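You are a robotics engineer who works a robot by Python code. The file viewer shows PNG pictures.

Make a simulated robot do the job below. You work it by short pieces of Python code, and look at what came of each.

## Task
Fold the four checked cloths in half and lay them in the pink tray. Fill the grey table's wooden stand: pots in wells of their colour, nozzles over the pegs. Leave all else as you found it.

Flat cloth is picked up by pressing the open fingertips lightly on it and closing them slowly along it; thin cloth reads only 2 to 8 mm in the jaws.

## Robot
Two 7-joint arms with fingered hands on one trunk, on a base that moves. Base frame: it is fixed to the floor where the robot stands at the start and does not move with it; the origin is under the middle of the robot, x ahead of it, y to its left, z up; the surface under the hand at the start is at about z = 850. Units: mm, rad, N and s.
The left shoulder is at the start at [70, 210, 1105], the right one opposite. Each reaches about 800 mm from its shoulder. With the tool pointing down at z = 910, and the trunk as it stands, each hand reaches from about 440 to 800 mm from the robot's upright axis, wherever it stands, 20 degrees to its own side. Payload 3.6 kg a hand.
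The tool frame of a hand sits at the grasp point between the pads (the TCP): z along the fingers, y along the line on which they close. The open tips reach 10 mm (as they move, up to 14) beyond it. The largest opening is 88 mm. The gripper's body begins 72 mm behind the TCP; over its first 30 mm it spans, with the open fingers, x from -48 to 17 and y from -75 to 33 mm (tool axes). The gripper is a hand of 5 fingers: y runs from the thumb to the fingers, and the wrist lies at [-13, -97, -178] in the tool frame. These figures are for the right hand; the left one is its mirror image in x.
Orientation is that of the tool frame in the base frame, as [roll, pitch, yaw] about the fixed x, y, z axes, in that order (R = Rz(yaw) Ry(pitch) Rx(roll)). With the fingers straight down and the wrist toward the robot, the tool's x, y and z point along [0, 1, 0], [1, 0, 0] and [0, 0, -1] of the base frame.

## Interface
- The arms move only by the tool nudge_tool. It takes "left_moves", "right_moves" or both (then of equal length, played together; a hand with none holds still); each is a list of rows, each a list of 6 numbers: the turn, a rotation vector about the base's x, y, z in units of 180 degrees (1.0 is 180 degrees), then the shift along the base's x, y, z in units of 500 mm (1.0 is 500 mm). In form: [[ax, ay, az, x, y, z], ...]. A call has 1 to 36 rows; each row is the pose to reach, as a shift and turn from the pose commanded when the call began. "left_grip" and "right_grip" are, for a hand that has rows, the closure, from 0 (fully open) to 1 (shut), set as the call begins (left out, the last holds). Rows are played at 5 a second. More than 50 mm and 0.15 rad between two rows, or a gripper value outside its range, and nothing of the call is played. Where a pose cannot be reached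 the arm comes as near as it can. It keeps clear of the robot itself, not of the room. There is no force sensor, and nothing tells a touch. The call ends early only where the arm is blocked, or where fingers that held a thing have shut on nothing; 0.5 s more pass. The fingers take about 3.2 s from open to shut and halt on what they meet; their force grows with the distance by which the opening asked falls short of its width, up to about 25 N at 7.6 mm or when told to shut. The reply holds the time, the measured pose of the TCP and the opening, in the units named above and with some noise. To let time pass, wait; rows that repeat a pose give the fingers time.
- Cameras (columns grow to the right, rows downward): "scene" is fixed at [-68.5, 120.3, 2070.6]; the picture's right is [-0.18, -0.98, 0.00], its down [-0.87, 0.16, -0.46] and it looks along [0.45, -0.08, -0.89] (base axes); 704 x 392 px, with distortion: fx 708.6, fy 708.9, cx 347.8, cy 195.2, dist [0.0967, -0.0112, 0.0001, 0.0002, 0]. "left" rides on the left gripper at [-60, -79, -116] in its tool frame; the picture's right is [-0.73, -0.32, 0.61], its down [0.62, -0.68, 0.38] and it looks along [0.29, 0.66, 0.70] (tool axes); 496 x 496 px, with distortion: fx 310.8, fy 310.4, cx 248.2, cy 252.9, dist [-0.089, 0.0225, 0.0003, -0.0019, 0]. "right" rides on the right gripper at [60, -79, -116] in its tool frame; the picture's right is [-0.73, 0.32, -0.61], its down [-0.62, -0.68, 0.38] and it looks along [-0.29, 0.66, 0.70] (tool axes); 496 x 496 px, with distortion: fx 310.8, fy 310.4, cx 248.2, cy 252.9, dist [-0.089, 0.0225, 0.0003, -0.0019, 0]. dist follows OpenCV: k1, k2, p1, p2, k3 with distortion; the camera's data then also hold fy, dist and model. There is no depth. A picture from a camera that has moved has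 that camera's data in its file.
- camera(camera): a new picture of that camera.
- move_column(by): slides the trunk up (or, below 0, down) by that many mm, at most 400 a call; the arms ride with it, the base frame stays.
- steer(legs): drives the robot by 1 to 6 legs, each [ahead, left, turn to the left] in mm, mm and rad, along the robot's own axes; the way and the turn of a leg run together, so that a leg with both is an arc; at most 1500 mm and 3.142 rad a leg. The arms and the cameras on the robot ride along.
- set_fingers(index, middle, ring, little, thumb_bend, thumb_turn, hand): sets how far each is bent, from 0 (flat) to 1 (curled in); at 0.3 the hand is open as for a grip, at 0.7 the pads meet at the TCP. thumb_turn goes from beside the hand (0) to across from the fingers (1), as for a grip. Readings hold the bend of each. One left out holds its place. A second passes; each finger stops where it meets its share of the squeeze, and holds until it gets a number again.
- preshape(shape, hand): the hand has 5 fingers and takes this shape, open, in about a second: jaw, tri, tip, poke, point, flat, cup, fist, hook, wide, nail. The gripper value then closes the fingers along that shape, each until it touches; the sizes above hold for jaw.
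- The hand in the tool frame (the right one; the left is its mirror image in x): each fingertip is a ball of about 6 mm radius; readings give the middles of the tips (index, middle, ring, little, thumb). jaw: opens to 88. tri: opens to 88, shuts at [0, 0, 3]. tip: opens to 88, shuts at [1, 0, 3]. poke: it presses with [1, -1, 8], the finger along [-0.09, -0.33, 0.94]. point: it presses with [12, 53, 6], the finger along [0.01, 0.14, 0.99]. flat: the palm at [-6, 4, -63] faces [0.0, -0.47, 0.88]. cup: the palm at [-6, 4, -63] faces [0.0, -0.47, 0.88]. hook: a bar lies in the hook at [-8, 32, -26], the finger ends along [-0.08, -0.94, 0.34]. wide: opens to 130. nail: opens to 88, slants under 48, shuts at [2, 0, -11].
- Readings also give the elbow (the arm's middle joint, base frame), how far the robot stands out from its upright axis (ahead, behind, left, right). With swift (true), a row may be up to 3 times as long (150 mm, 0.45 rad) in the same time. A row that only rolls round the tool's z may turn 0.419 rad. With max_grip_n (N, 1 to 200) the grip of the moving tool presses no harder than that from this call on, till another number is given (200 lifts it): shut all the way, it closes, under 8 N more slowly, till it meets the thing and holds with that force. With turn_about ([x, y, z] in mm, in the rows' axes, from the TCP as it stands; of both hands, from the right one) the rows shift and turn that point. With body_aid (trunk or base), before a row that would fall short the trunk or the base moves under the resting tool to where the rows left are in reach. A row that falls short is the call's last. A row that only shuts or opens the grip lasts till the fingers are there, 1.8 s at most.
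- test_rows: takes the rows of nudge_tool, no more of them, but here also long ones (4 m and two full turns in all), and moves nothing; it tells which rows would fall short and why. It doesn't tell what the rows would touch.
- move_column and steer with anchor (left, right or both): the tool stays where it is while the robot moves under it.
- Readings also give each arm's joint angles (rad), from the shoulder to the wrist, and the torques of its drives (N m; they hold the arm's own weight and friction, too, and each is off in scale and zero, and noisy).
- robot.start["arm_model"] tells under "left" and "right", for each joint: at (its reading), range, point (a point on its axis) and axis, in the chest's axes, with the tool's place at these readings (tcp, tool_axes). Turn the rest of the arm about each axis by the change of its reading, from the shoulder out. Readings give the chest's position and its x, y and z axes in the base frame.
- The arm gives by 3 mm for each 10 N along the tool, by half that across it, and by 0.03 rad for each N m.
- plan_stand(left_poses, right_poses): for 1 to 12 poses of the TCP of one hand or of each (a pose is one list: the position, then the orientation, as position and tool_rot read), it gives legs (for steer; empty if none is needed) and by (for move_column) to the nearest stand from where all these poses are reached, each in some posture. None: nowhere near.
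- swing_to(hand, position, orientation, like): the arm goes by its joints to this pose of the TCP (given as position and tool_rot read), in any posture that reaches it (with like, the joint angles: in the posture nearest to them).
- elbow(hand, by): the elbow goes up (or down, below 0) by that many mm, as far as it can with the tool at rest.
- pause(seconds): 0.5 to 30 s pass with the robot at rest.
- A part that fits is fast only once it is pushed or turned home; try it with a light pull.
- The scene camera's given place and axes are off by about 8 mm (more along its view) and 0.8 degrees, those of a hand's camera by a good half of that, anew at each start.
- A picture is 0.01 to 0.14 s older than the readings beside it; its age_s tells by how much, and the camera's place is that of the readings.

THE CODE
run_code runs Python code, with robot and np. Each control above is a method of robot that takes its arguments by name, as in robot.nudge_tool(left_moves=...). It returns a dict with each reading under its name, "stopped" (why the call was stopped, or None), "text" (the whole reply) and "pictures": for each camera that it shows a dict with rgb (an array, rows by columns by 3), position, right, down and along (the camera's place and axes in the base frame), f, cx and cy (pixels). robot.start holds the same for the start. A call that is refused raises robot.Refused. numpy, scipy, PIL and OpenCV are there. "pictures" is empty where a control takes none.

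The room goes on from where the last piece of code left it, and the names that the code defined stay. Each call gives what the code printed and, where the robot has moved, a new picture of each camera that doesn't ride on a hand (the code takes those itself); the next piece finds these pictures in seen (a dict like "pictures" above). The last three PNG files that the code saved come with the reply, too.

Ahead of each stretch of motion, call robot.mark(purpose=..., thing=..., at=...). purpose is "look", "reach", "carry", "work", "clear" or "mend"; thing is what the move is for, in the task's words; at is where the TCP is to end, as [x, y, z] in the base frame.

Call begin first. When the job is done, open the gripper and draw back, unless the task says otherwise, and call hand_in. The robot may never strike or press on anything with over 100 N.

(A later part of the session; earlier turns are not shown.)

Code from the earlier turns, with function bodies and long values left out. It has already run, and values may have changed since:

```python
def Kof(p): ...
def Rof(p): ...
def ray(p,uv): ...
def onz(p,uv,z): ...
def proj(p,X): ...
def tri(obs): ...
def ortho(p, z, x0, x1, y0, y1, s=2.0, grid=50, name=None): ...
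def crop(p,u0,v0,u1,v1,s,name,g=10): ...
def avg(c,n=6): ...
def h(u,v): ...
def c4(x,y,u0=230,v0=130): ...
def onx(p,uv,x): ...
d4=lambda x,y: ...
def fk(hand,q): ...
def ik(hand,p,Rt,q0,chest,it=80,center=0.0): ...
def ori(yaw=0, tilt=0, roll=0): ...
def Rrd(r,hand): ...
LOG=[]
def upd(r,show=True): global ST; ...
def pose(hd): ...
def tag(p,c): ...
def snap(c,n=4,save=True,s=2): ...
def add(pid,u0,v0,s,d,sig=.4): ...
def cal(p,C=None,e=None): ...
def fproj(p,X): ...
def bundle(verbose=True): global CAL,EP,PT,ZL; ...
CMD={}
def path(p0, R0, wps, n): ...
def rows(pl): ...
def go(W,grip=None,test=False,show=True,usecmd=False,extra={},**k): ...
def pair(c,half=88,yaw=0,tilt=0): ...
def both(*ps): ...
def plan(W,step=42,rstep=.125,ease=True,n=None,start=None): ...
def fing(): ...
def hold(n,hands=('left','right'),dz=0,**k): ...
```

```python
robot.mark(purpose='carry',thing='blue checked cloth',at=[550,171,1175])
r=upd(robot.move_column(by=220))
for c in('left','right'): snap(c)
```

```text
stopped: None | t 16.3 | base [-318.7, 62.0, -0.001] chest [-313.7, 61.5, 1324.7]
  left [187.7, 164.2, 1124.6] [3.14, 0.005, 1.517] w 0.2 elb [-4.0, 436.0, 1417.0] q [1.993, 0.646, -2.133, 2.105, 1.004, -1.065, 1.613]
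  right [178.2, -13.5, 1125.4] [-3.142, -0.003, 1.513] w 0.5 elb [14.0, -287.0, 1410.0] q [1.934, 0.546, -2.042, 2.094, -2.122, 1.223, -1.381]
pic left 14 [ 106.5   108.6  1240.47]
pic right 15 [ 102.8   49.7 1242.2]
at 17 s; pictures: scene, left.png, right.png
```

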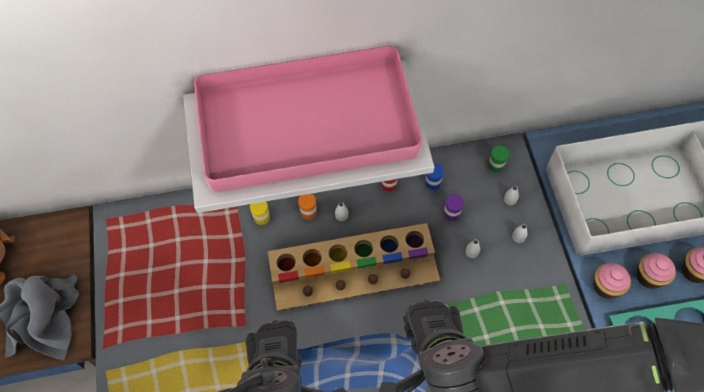

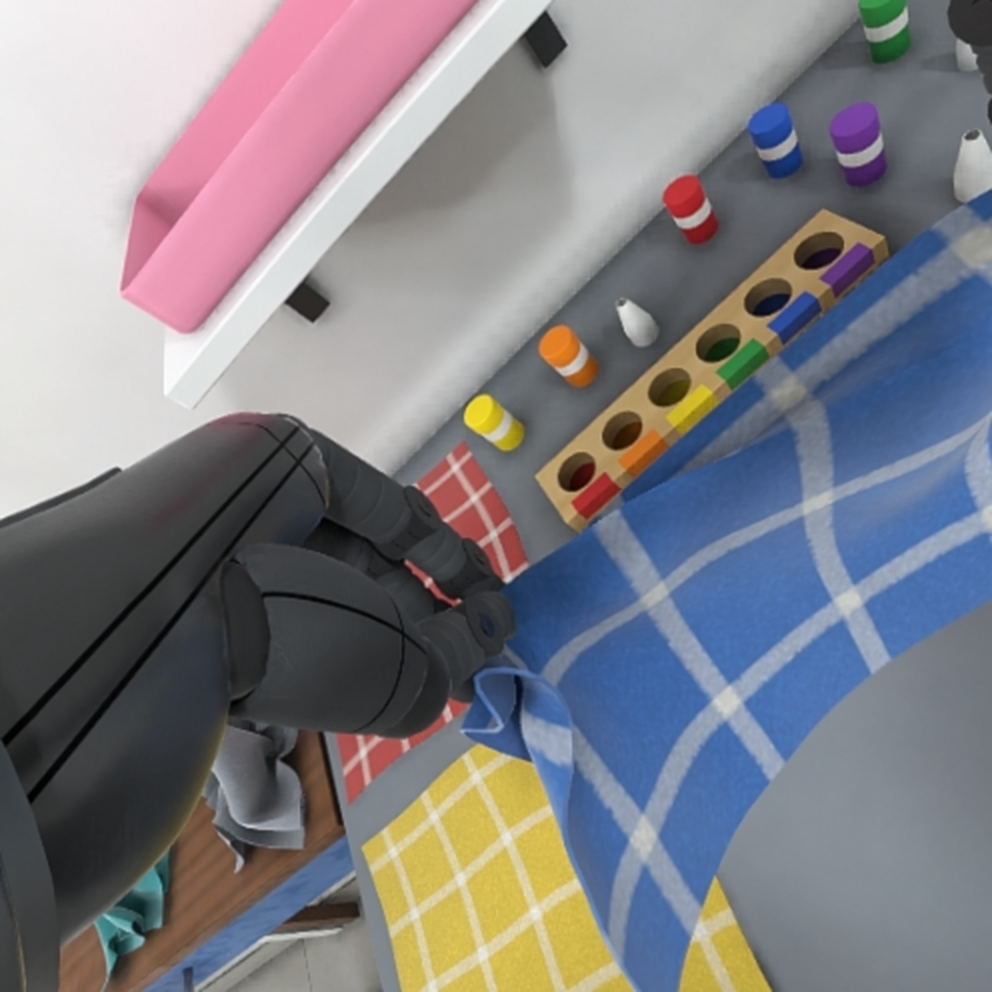

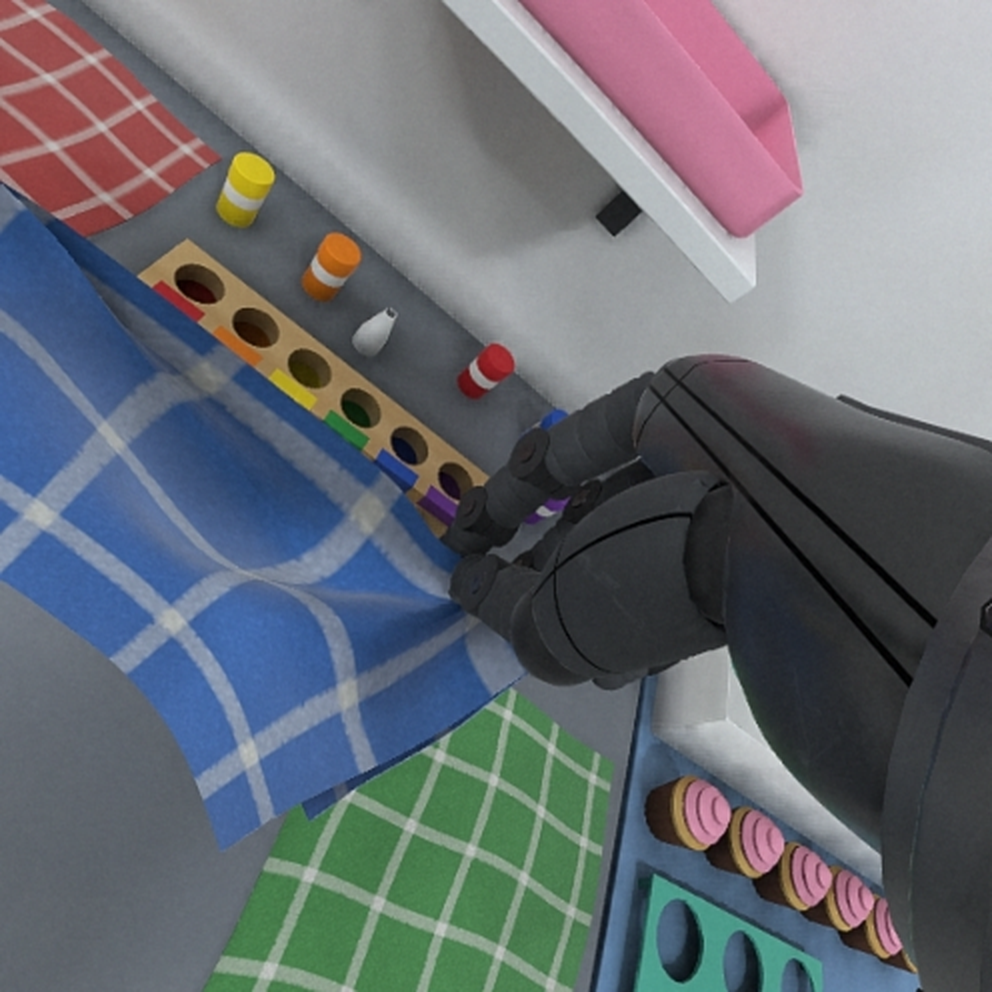

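```python
def T2(i,a,j,b): return tri([(cal(LOG[i]),h(*a)),(cal(LOG[j]),h(*b))])
print('closed on table')
for a,b in [((655,280),(72,22)),((812,181),(215,147)),((730,330),(0,85)),((922,205),(113,172)),((865,533),(62,450))]: print(T2(10,a,11,b))
for a,b in [((922,205),(283,312)),((730,330),(113,172)),((655,280),(215,147)),((812,181),(345,260))]: print(T2(10,a,11,b))
print('lifted 45')
for a,b in [((790,405),(203,380)),((970,255),(367,515)),((840,533),(80,458)),((955,715),(78,750)),((735,380),(140,265))]: print(T2(12,a,13,b))
print('hanging')
for a,b in [((785,392),(205,378)),((968,245),(367,518)),((815,510),(110,435)),((848,602),(38,515)),((878,670),(-20,570))]: print(T2(14,a,15,b))
crop(LOG[14],220,60,496,400,4,'c.png',0);crop(LOG[15],0,80,300,440,4,'d.png',0)
Sc=cal(LOG[3])
print('shelf corners',tri([(Sc,d4(140,752)),(cal(LOG[14]),h(165,394))]),tri([(Sc,d4(1096,590)),(cal(LOG[15]),h(755,284))]))
print('shelf corners low',tri([(Sc,d4(155,772)),(cal(LOG[14]),h(192,409))]),tri([(Sc,d4(1094,610)),(cal(LOG[15]),h(731,302))]))
print('tray rim corners',tri([(Sc,d4(193,630)),(cal(LOG[14]),h(122,292))]),tri([(Sc,d4(1038,495)),(cal(LOG[15]),h(801,192))]))
print('brackets',onx(cal(LOG[14]),h(322,313),625),onx(cal(LOG[14]),h(555,55),625),onx(cal(LOG[15]),h(606,226),625))
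p=snap('scene',save=False);crop(p,200,290,520,392,4,'e.png',0)
```

```text
closed on table
(array([157.74,  88.76, 934.68]), [1.6, 1.6])
(array([154.88,  71.45, 934.35]), [0.0, 0.0])
(array([148.01,  87.65, 931.54]), [1.7, 1.7])
(array([140.14,  72.28, 937.76]), [0.3, 0.3])
(array([157.57,  80.52, 849.59]), [0.3, 0.3])
(array([157.51,  58.05, 917.69]), [0.8, 0.8])
(array([161.01,  83.6 , 917.77]), [1.1, 1.1])
(array([183.78,  82.55, 912.76]), [1.2, 1.2])
(array([178.07,  57.48, 913.65]), [1.1, 1.1])
lifted 45
(array([194.04,  71.05, 892.36]), [0.7, 0.7])
(array([192.55,  19.41, 890.19]), [0.4, 0.4])
(array([170.09,  82.28, 871.78]), [0.3, 0.3])
(array([ 270.4 ,    6.46, -438.94]), [11.2, 11.2])
(array([175.98,  83.74, 935.45]), [0.3, 0.3])
hanging
(array([ 196.15,   70.3 , 1112.7 ]), [0.5, 0.5])
(array([ 194.17,   17.95, 1109.07]), [1.7, 1.7])
(array([ 182.46,   81.92, 1085.16]), [0.7, 0.7])
(array([ 171.69,   89.54, 1041.53]), [0.3, 0.3])
(array([ 157.04,   95.86, 1014.85]), [0.4, 0.4])
shelf corners (array([ 427.63,  266.7 , 1147.49]), [0.3, 0.3]) (array([ 425.85,  -91.14, 1149.1 ]), [0.6, 0.6])
shelf corners low (array([ 425.96,  265.14, 1132.3 ]), [0.5, 0.5]) (array([ 425.9 ,  -91.81, 1133.46]), [0.7, 0.7])
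tray rim corners (array([ 450.43,  238.13, 1188.41]), [0.5, 0.5]) (array([ 446.89,  -72.  , 1189.07]), [0.6, 0.6])
brackets [ 625.    226.68 1029.94] [ 625.    -50.62 1032.05] [ 625.    -52.54 1030.9 ]
pic scene 16 [ -68.5  120.3 2070.6]
at 17 s; pictures: c.png, d.png, e.png
```

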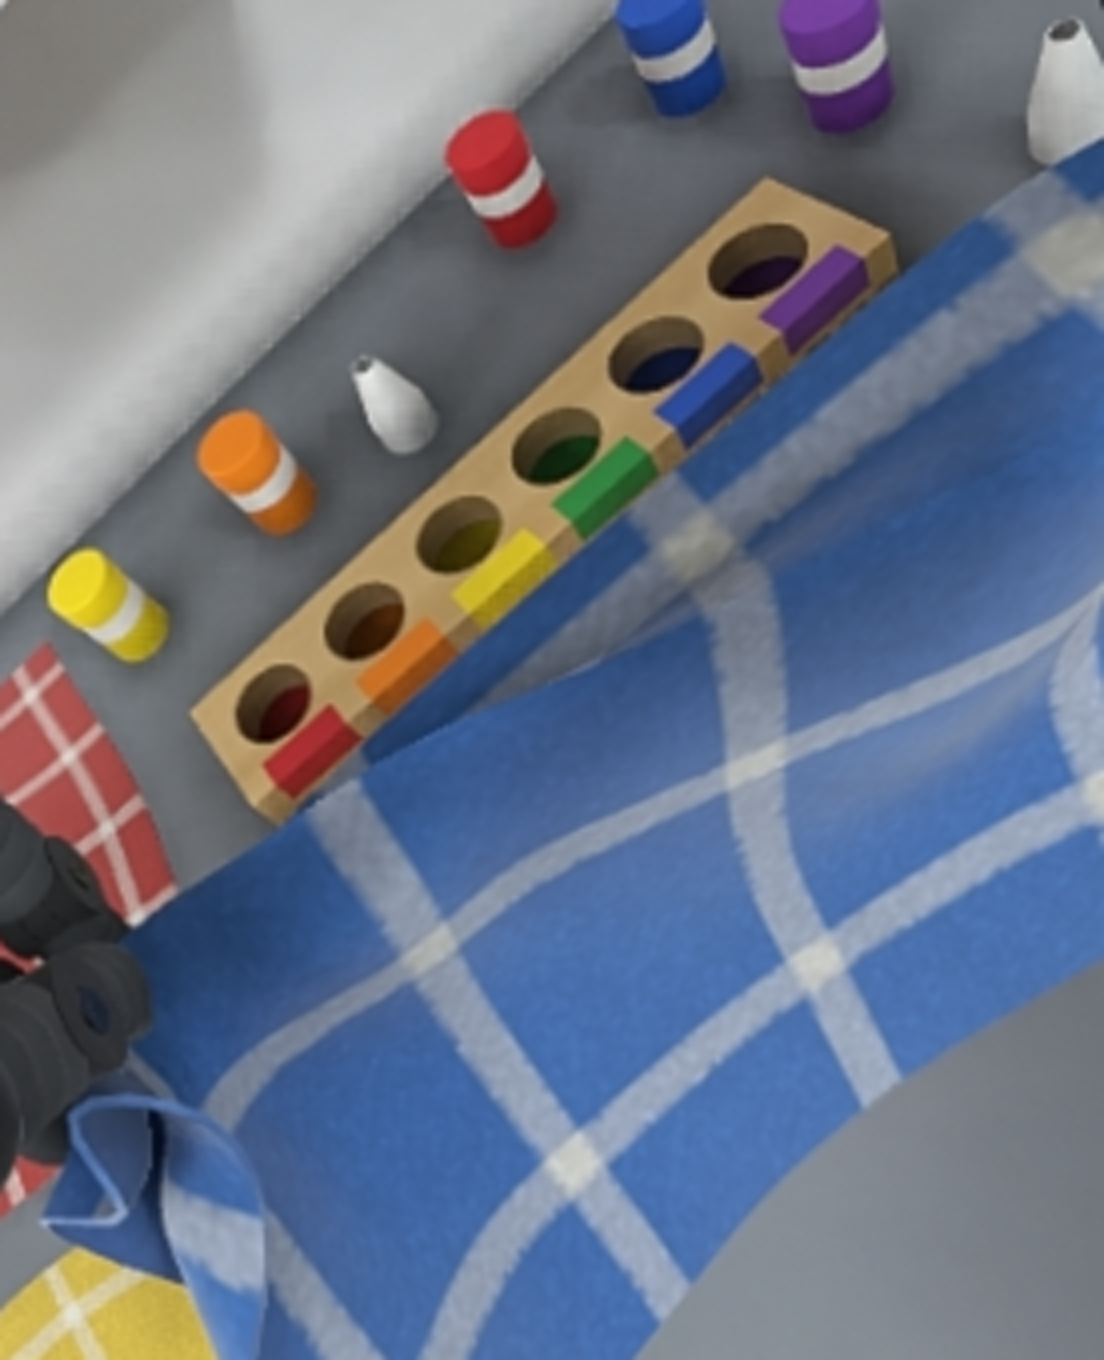

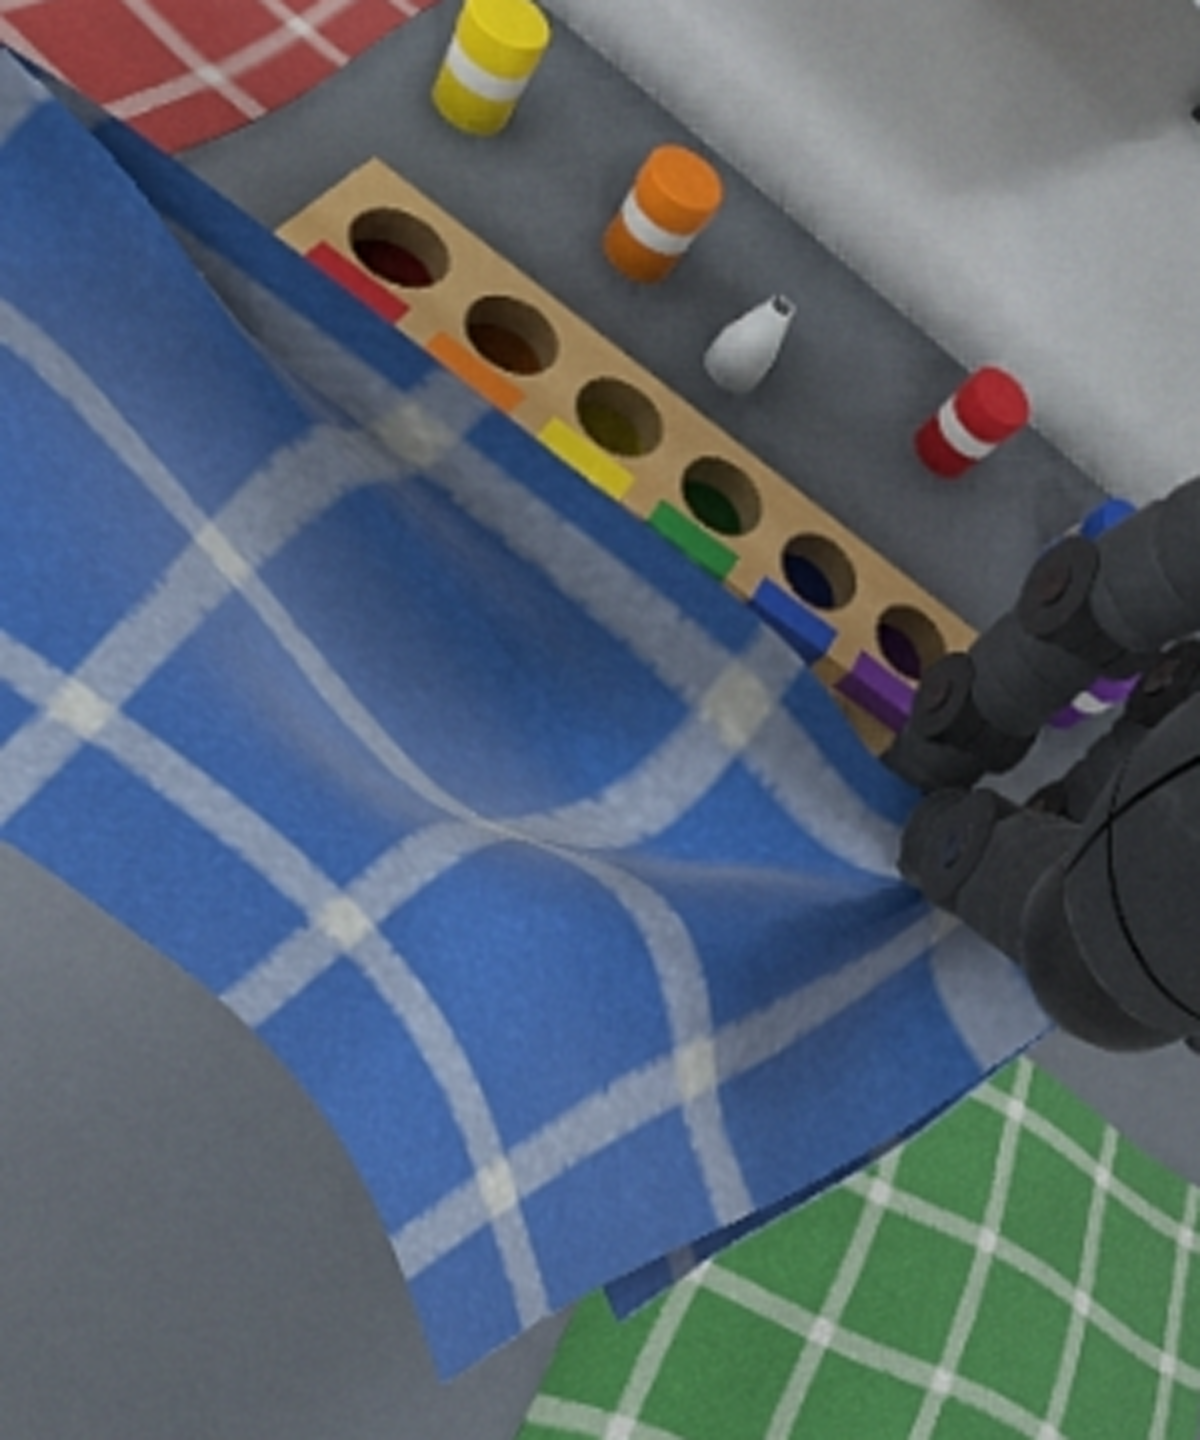

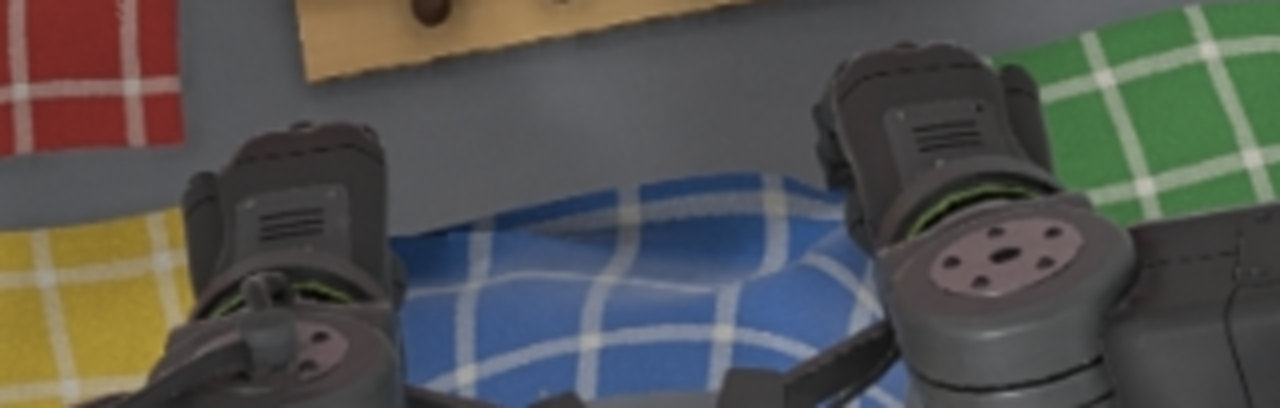

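```python
robot.mark(purpose='carry',thing='blue checked cloth',at=[570,172,1168])
r=upd(robot.steer(legs=[[165,20,0]]))
YT=83.5
def laypath(zend,half=89,xend=570):
    return both(pair([362,YT,1225],half,0,8),pair([415,YT,1272],half,0,14),pair([480,YT,1258],half,0,14),pair([535,YT,1212],half,0,10),pair([xend,YT,zend],half,0,6))
go(laypath(1168),test=True,step=30)
for c in('left','right'): snap(c)
```

```text
stopped: None | t 19.0 | base [-152.9, 78.4, 0.004] chest [-146.0, 81.3, 1324.3]
  left [355.0, 184.8, 1124.2] [-3.142, 0.005, 1.518] w 0.2 elb [161.0, 456.0, 1417.0] q [1.995, 0.648, -2.131, 2.105, 1.007, -1.065, 1.609]
  right [345.9, 7.2, 1125.1] [-3.14, -0.002, 1.515] w 0.5 elb [180.0, -267.0, 1410.0] q [1.936, 0.546, -2.04, 2.093, -2.119, 1.223, -1.382]
14 rows: every row is in reach
left fingertips at the last pose, as now bent (base frame): [[583.0, 168.0, 1166.0], [565.0, 181.0, 1170.0], [569.0, 195.0, 1169.0], [570.0, 207.0, 1179.0], [574.0, 167.0, 1173.0]]
right fingertips at the last pose, as now bent (base frame): [[578.0, 5.0, 1166.0], [567.0, -14.0, 1168.0], [569.0, -29.0, 1168.0], [569.0, -42.0, 1179.0], [573.0, -1.0, 1171.0]]
pic left 17 [ 271.   128.8 1241.3]
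pic right 18 [ 267.5   70.2 1243. ]
at 19 s; pictures: scene, left.png, right.png
```

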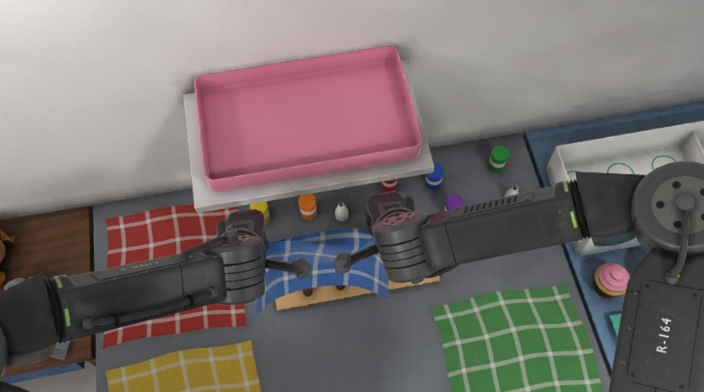

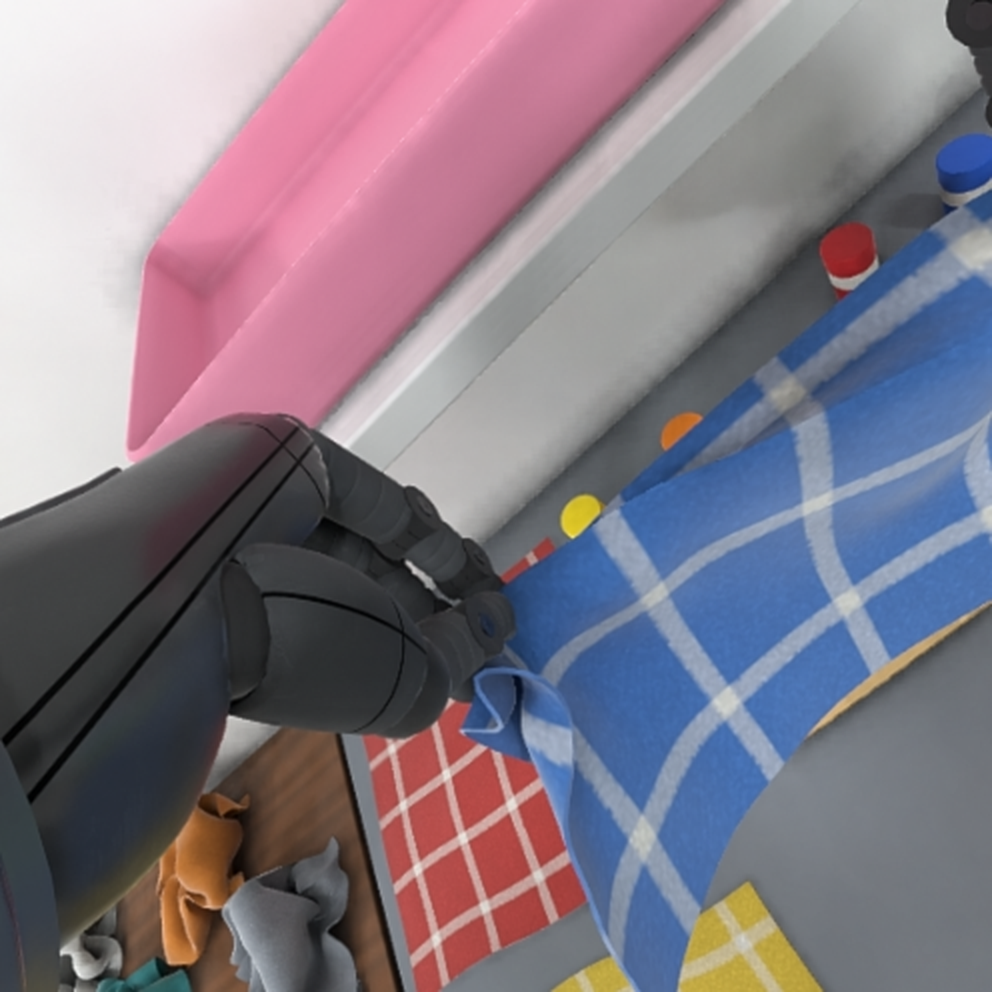

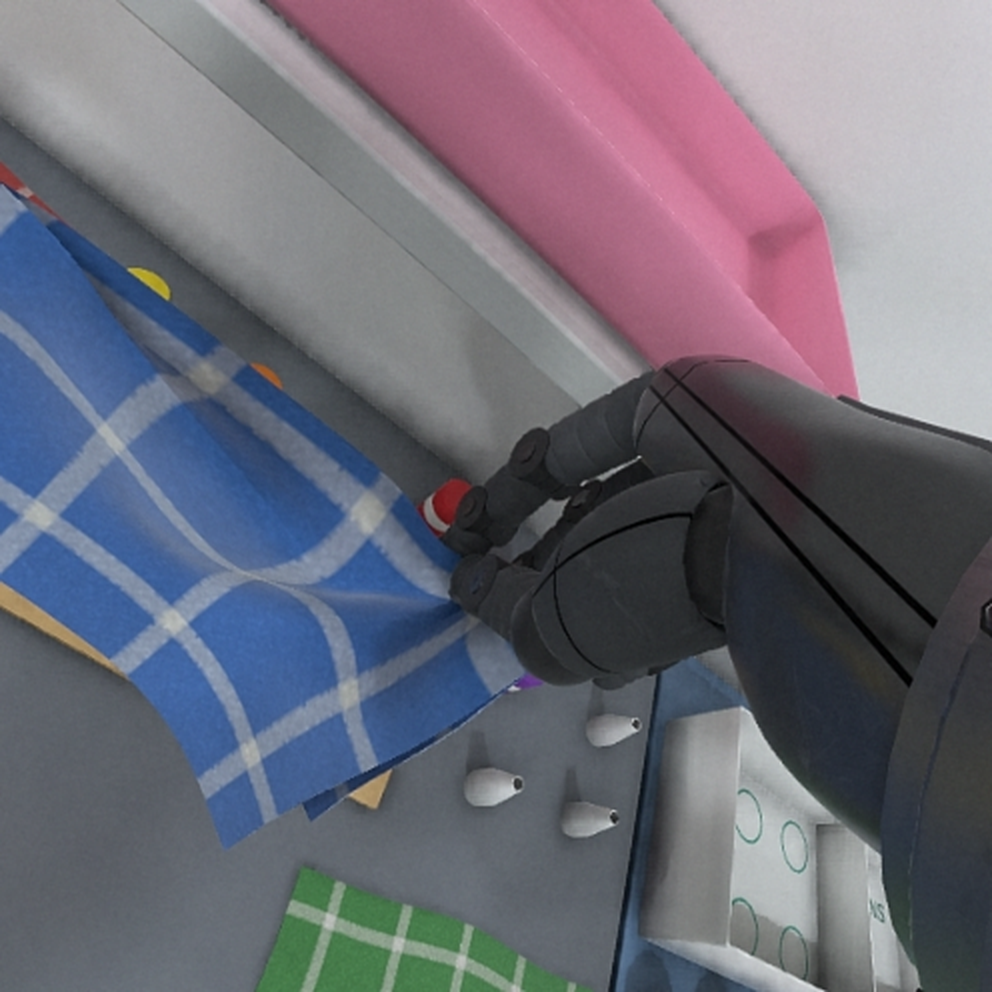

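```python
W=laypath(1168)
r=go({k:v[:4] for k,v in W.items()},step=28)
for c in('left','right','scene'): snap(c)
```

```text
stopped: None | t 22.5 | base [-152.9, 78.4, 0.004] chest [-147.3, 80.9, 1323.7]
  left [532.9, 171.9, 1213.2] [2.967, -0.002, 1.569] w 0.0 elb [195.0, 385.0, 1422.0] q [1.955, 0.396, -2.021, 1.384, 1.204, -0.92, 1.206]
  right [532.8, -6.0, 1212.7] [2.965, 0.002, 1.569] w 0.5 elb [196.0, -221.0, 1421.0] q [1.95, 0.387, -2.016, 1.379, -1.944, 0.929, -1.925]
pic left 19 [ 435.9  111.1 1313. ]
pic right 20 [ 435.    53.7 1313. ]
pic scene 21 [ -68.5  120.3 2070.6]
at 22 s; pictures: scene, left.png, right.png, scene.png
```

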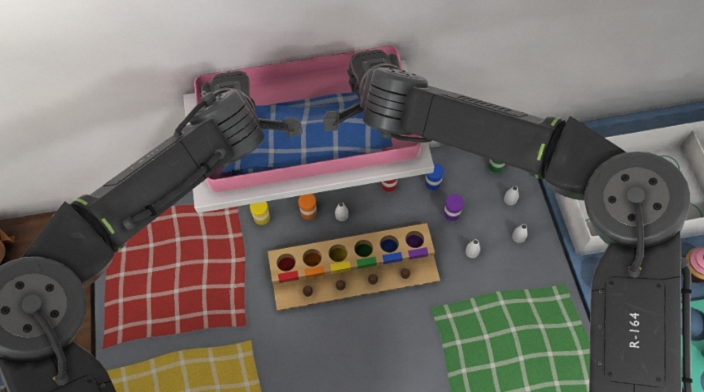

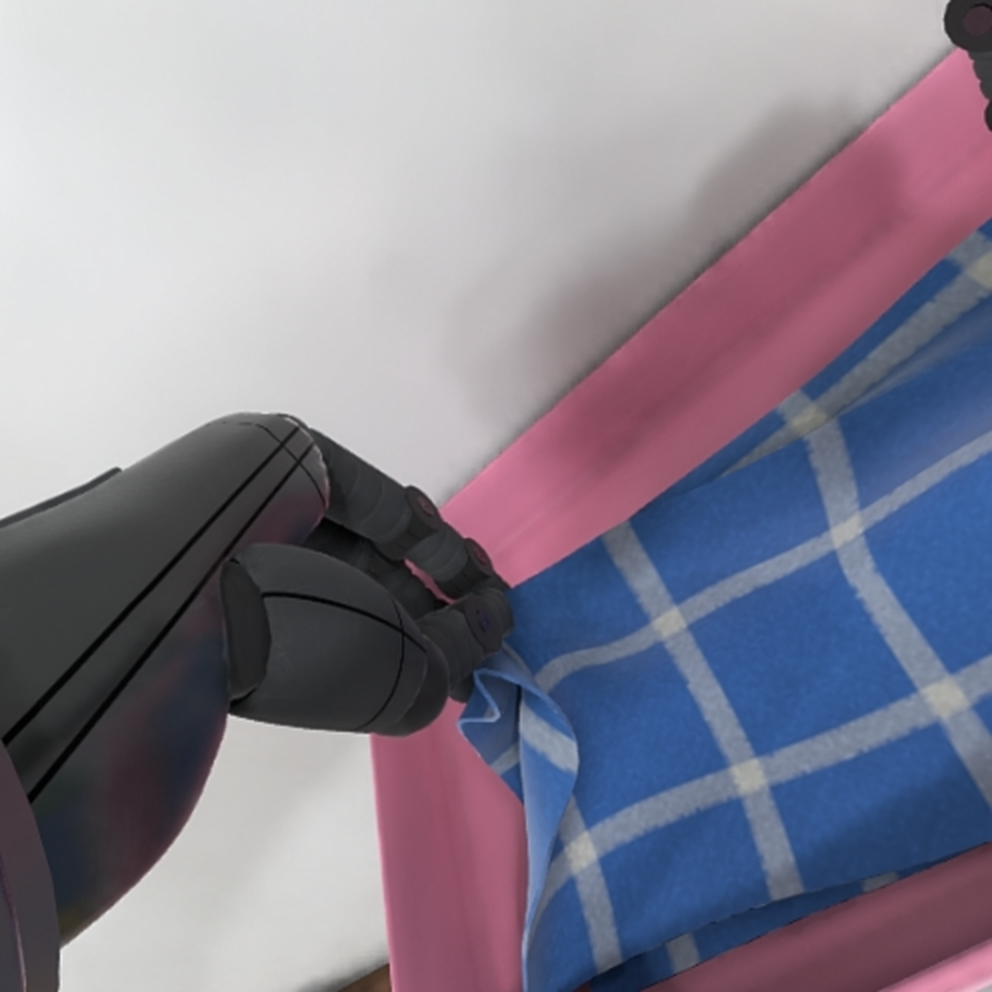

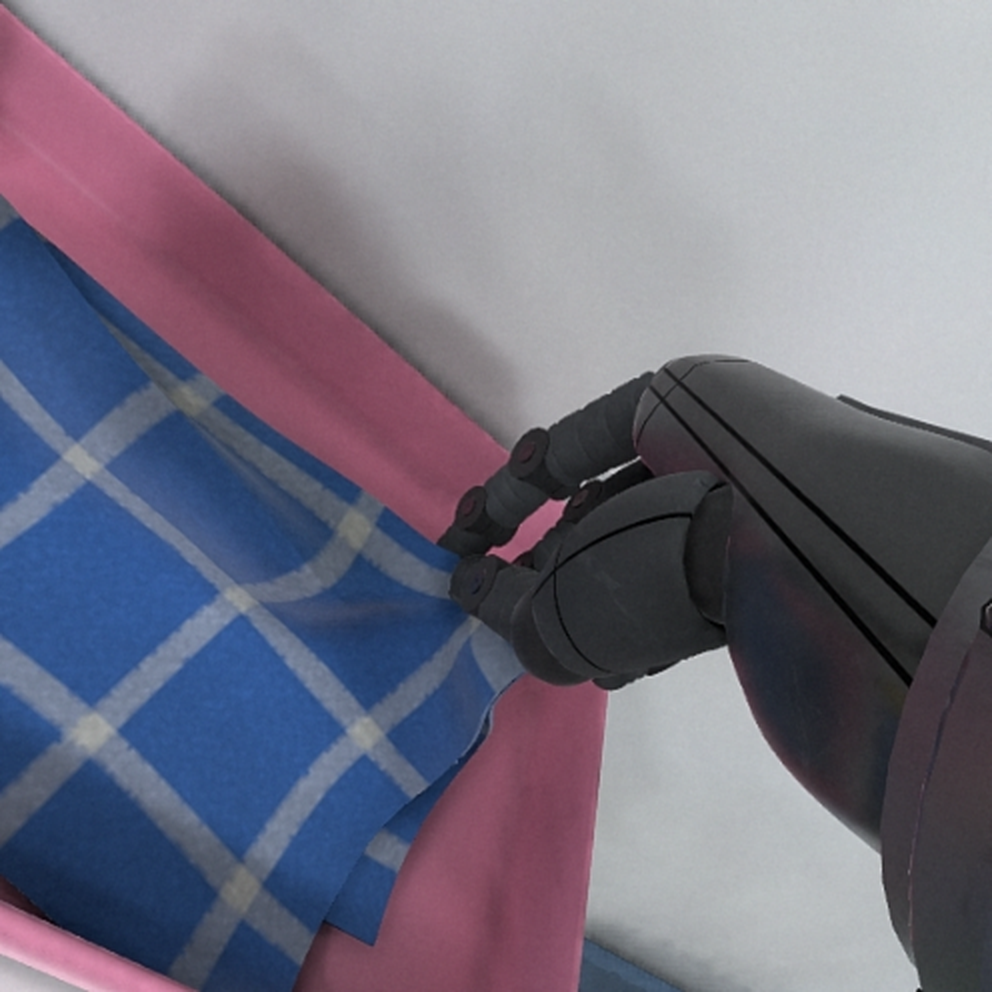

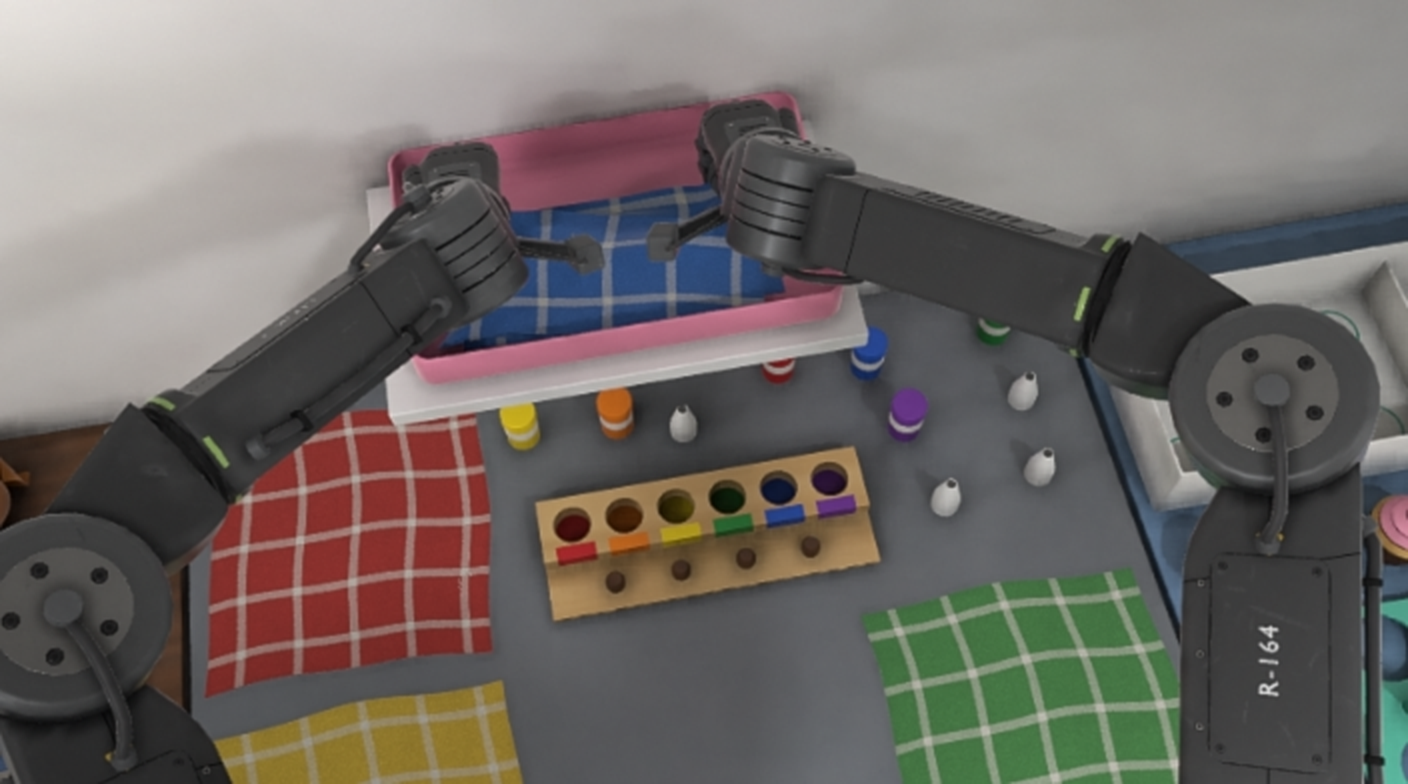

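```python
r=go(both(pair([560,YT,1190],90,0,8),pair([578,YT,1166],91,0,6)),step=14)
fing()
for c in('left','right','scene'): snap(c)
```

```text
stopped: None | t 24.4 | base [-153.0, 78.4, 0.004] chest [-148.2, 80.9, 1323.7]
  left [577.6, 174.3, 1167.4] [3.035, 0.0, 1.571] w 0.0 elb [216.0, 346.0, 1377.0] q [1.784, 0.267, -1.976, 1.018, 1.33, -0.857, 0.953]
  right [578.1, -7.6, 1166.4] [3.037, -0.005, 1.571] w 0.5 elb [217.0, -180.0, 1376.0] q [1.782, 0.253, -1.979, 1.004, -1.799, 0.853, -2.19]
left tips [[-5.3, 14.1, 4.4], [9.3, -2.7, -0.9], [22.5, 0.7, 0.7], [34.8, 2.4, -10.3], [-5.4, 7.4, -3.6]] bend [0.6, 0.74, 0.71, 0.72, 0.79, 1.0] tq [13.86, 0.1, 4.3, -1.68, -0.21, 0.35, -0.23]
    world z [1164.53 1168.01 1166.78 1177.9  1171.77]
right tips [[10.5, 9.9, 3.5], [-7.9, -0.9, 1.2], [-23.5, 0.9, 0.8], [-35.7, 2.0, -10.0], [4.8, 4.5, -2.1]] bend [0.65, 0.73, 0.71, 0.71, 0.76, 1.0] tq [18.48, -0.03, 4.7, -2.37, -0.23, -0.29, -0.01]
    world z [1164.01 1165.07 1165.58 1176.38 1168.98]
pic left 22 [ 488.   113.7 1273.7]
pic right 23 [ 487.7   51.3 1273.8]
pic scene 24 [ -68.5  120.3 2070.6]
at 25 s; pictures: scene, left.png, right.png, scene.png
```

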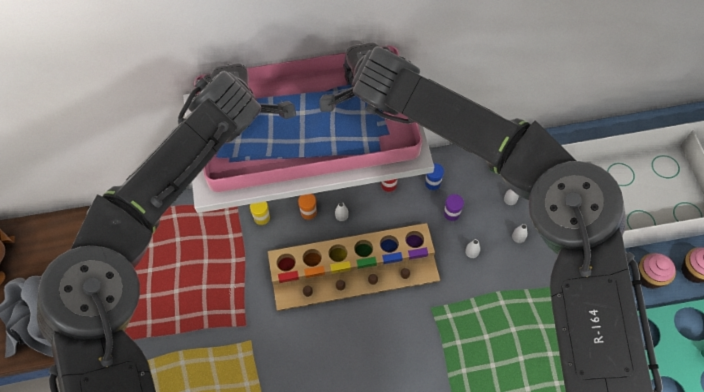

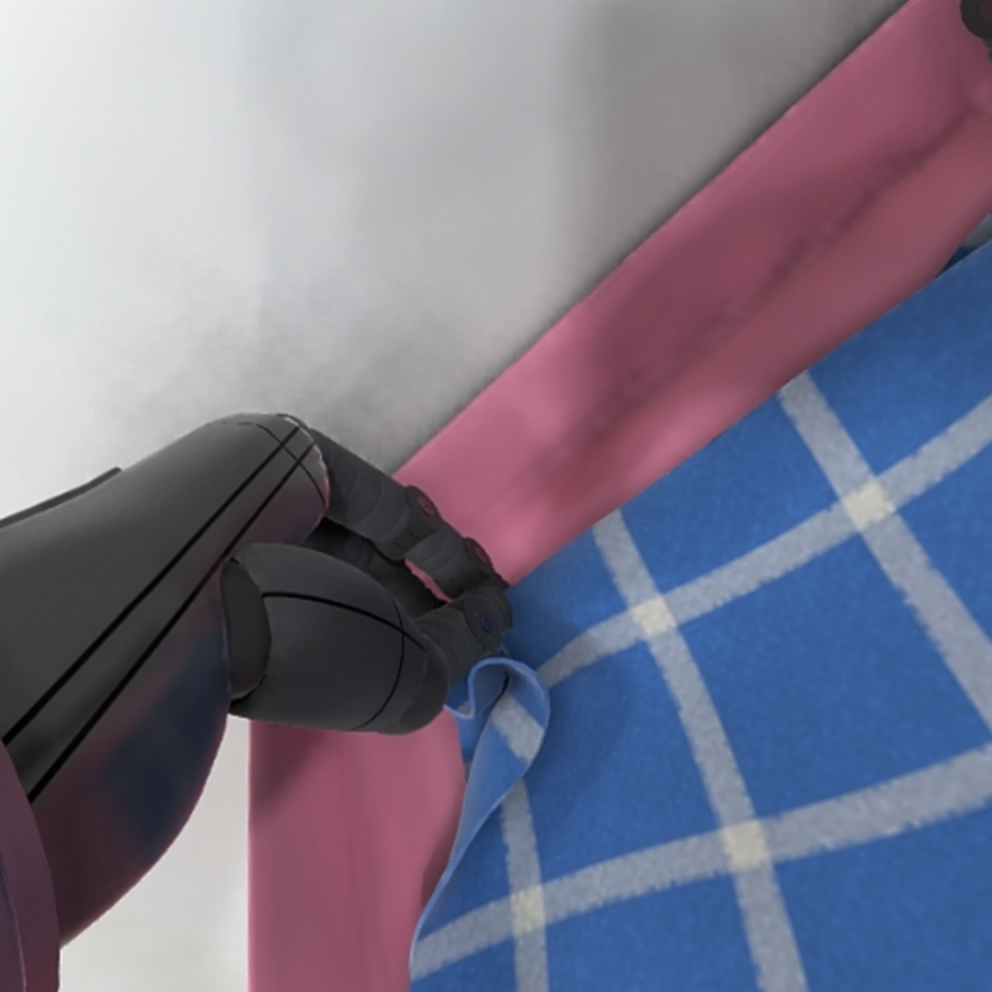

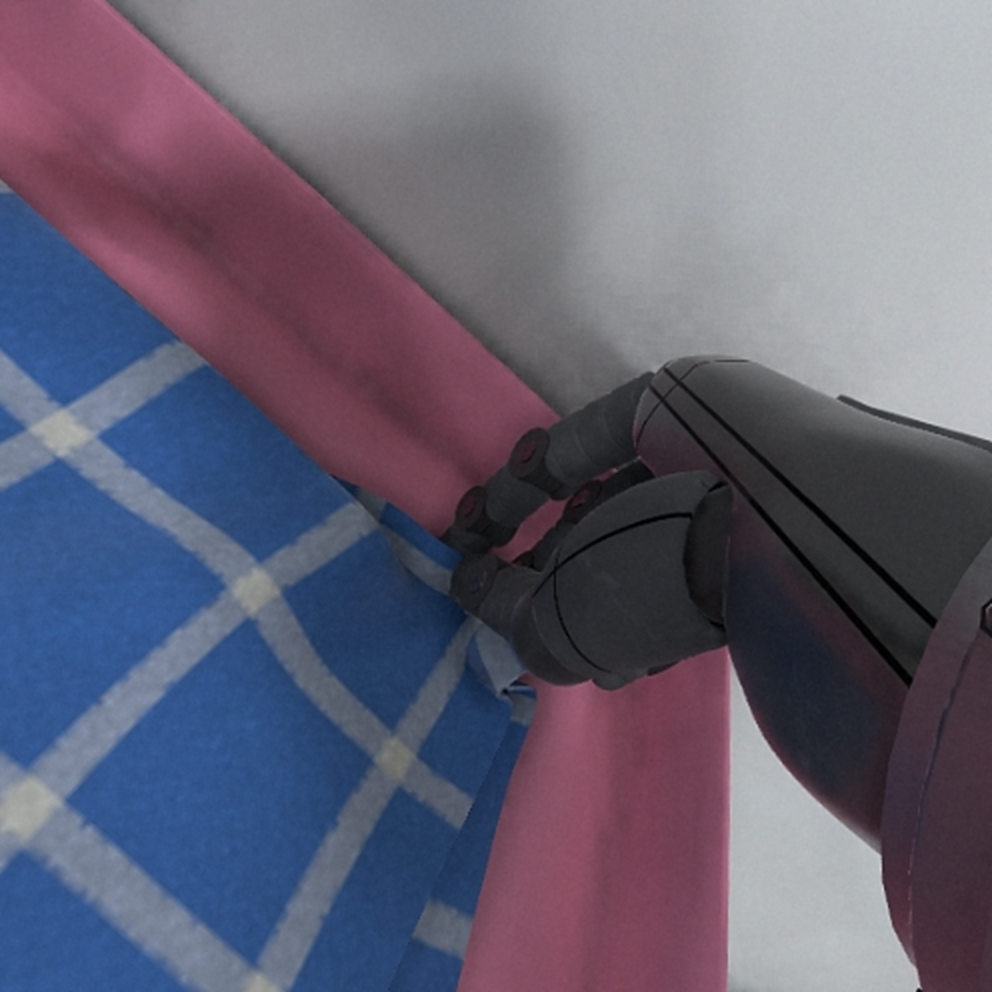

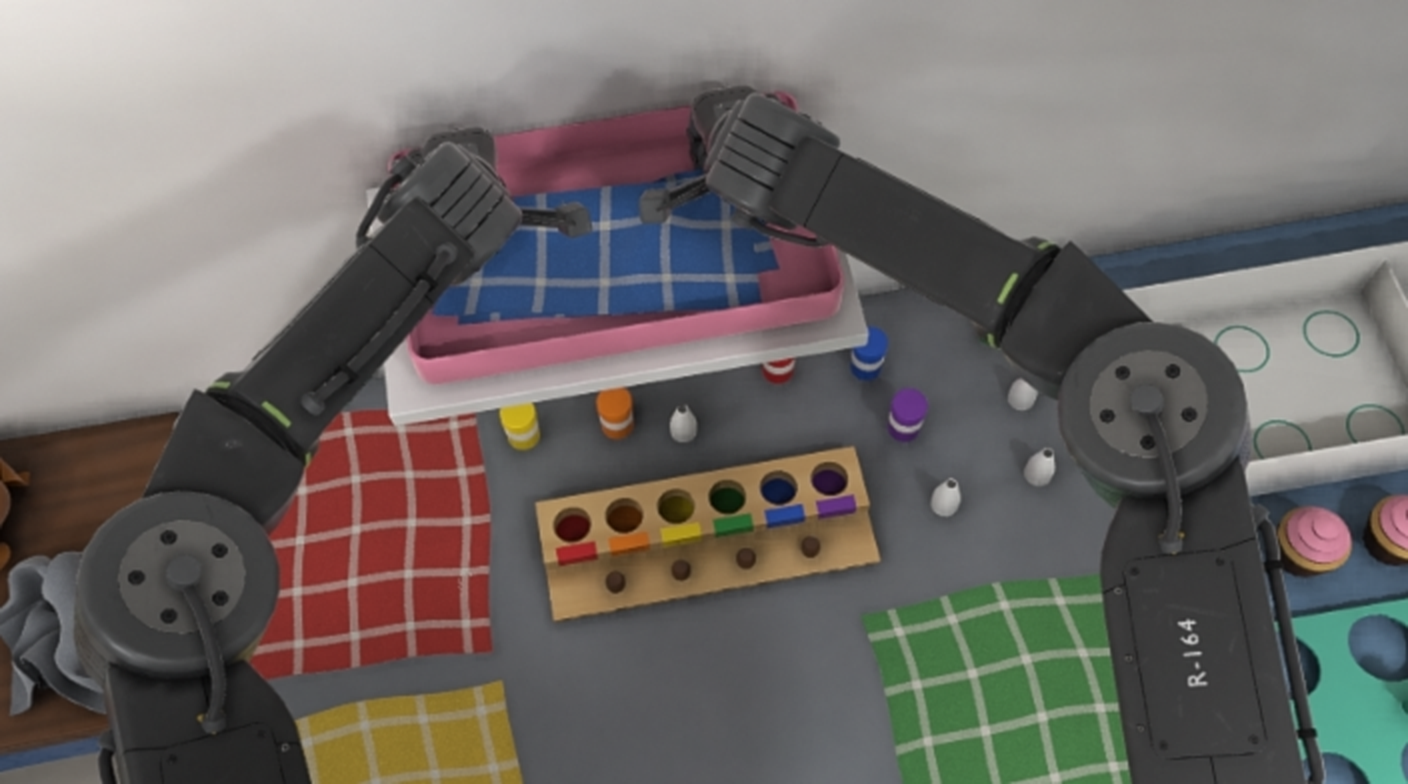

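```python
robot.mark(purpose='clear',thing='blue checked cloth',at=[440,175,1260])
r=hold(6,dz=4,left_grip=.6,right_grip=.6)
r=go(both(pair([572,YT,1205],92,0,8),pair([520,YT,1250],96,0,10),pair([440,YT,1262],100,0,10)),step=30,usecmd=True)
for c in('left','right','scene'): snap(c)
ortho(cal(LOG[-1]),1153,420,660,-100,270,3.5,name='o.png',grid=25)
```

```text
stopped: None | t 28.0 | base [-152.9, 78.4, 0.004] chest [-146.7, 80.9, 1324.3]
  left [578.2, 175.5, 1169.9] [3.035, -0.002, 1.573] w 34.8 elb [216.0, 346.0, 1382.0] q [1.801, 0.267, -2.0, 1.025, 1.351, -0.85, 0.956]
  right [578.0, -6.6, 1170.3] [3.037, -0.005, 1.571] w 36.5 elb [217.0, -181.0, 1380.0] q [1.792, 0.255, -1.979, 1.014, -1.799, 0.86, -2.185]
stopped: None | t 30.1 | base [-152.9, 78.4, 0.004] chest [-147.9, 80.9, 1324.6]
  left [440.6, 184.6, 1261.5] [2.964, 0.002, 1.572] w 35.3 elb [150.0, 439.0, 1463.0] q [2.152, 0.588, -2.007, 1.817, 1.194, -1.086, 1.372]
  right [439.8, -15.8, 1261.9] [2.965, -0.002, 1.571] w 36.5 elb [154.0, -274.0, 1460.0] q [2.135, 0.576, -1.979, 1.81, -1.951, 1.107, -1.768]
pic left 25 [ 343.4  123.9 1361.1]
pic right 26 [ 341.7   43.3 1362.4]
pic scene 27 [ -68.5  120.3 2070.6]
at 30 s; pictures: scene, right.png, scene.png, o.png
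```

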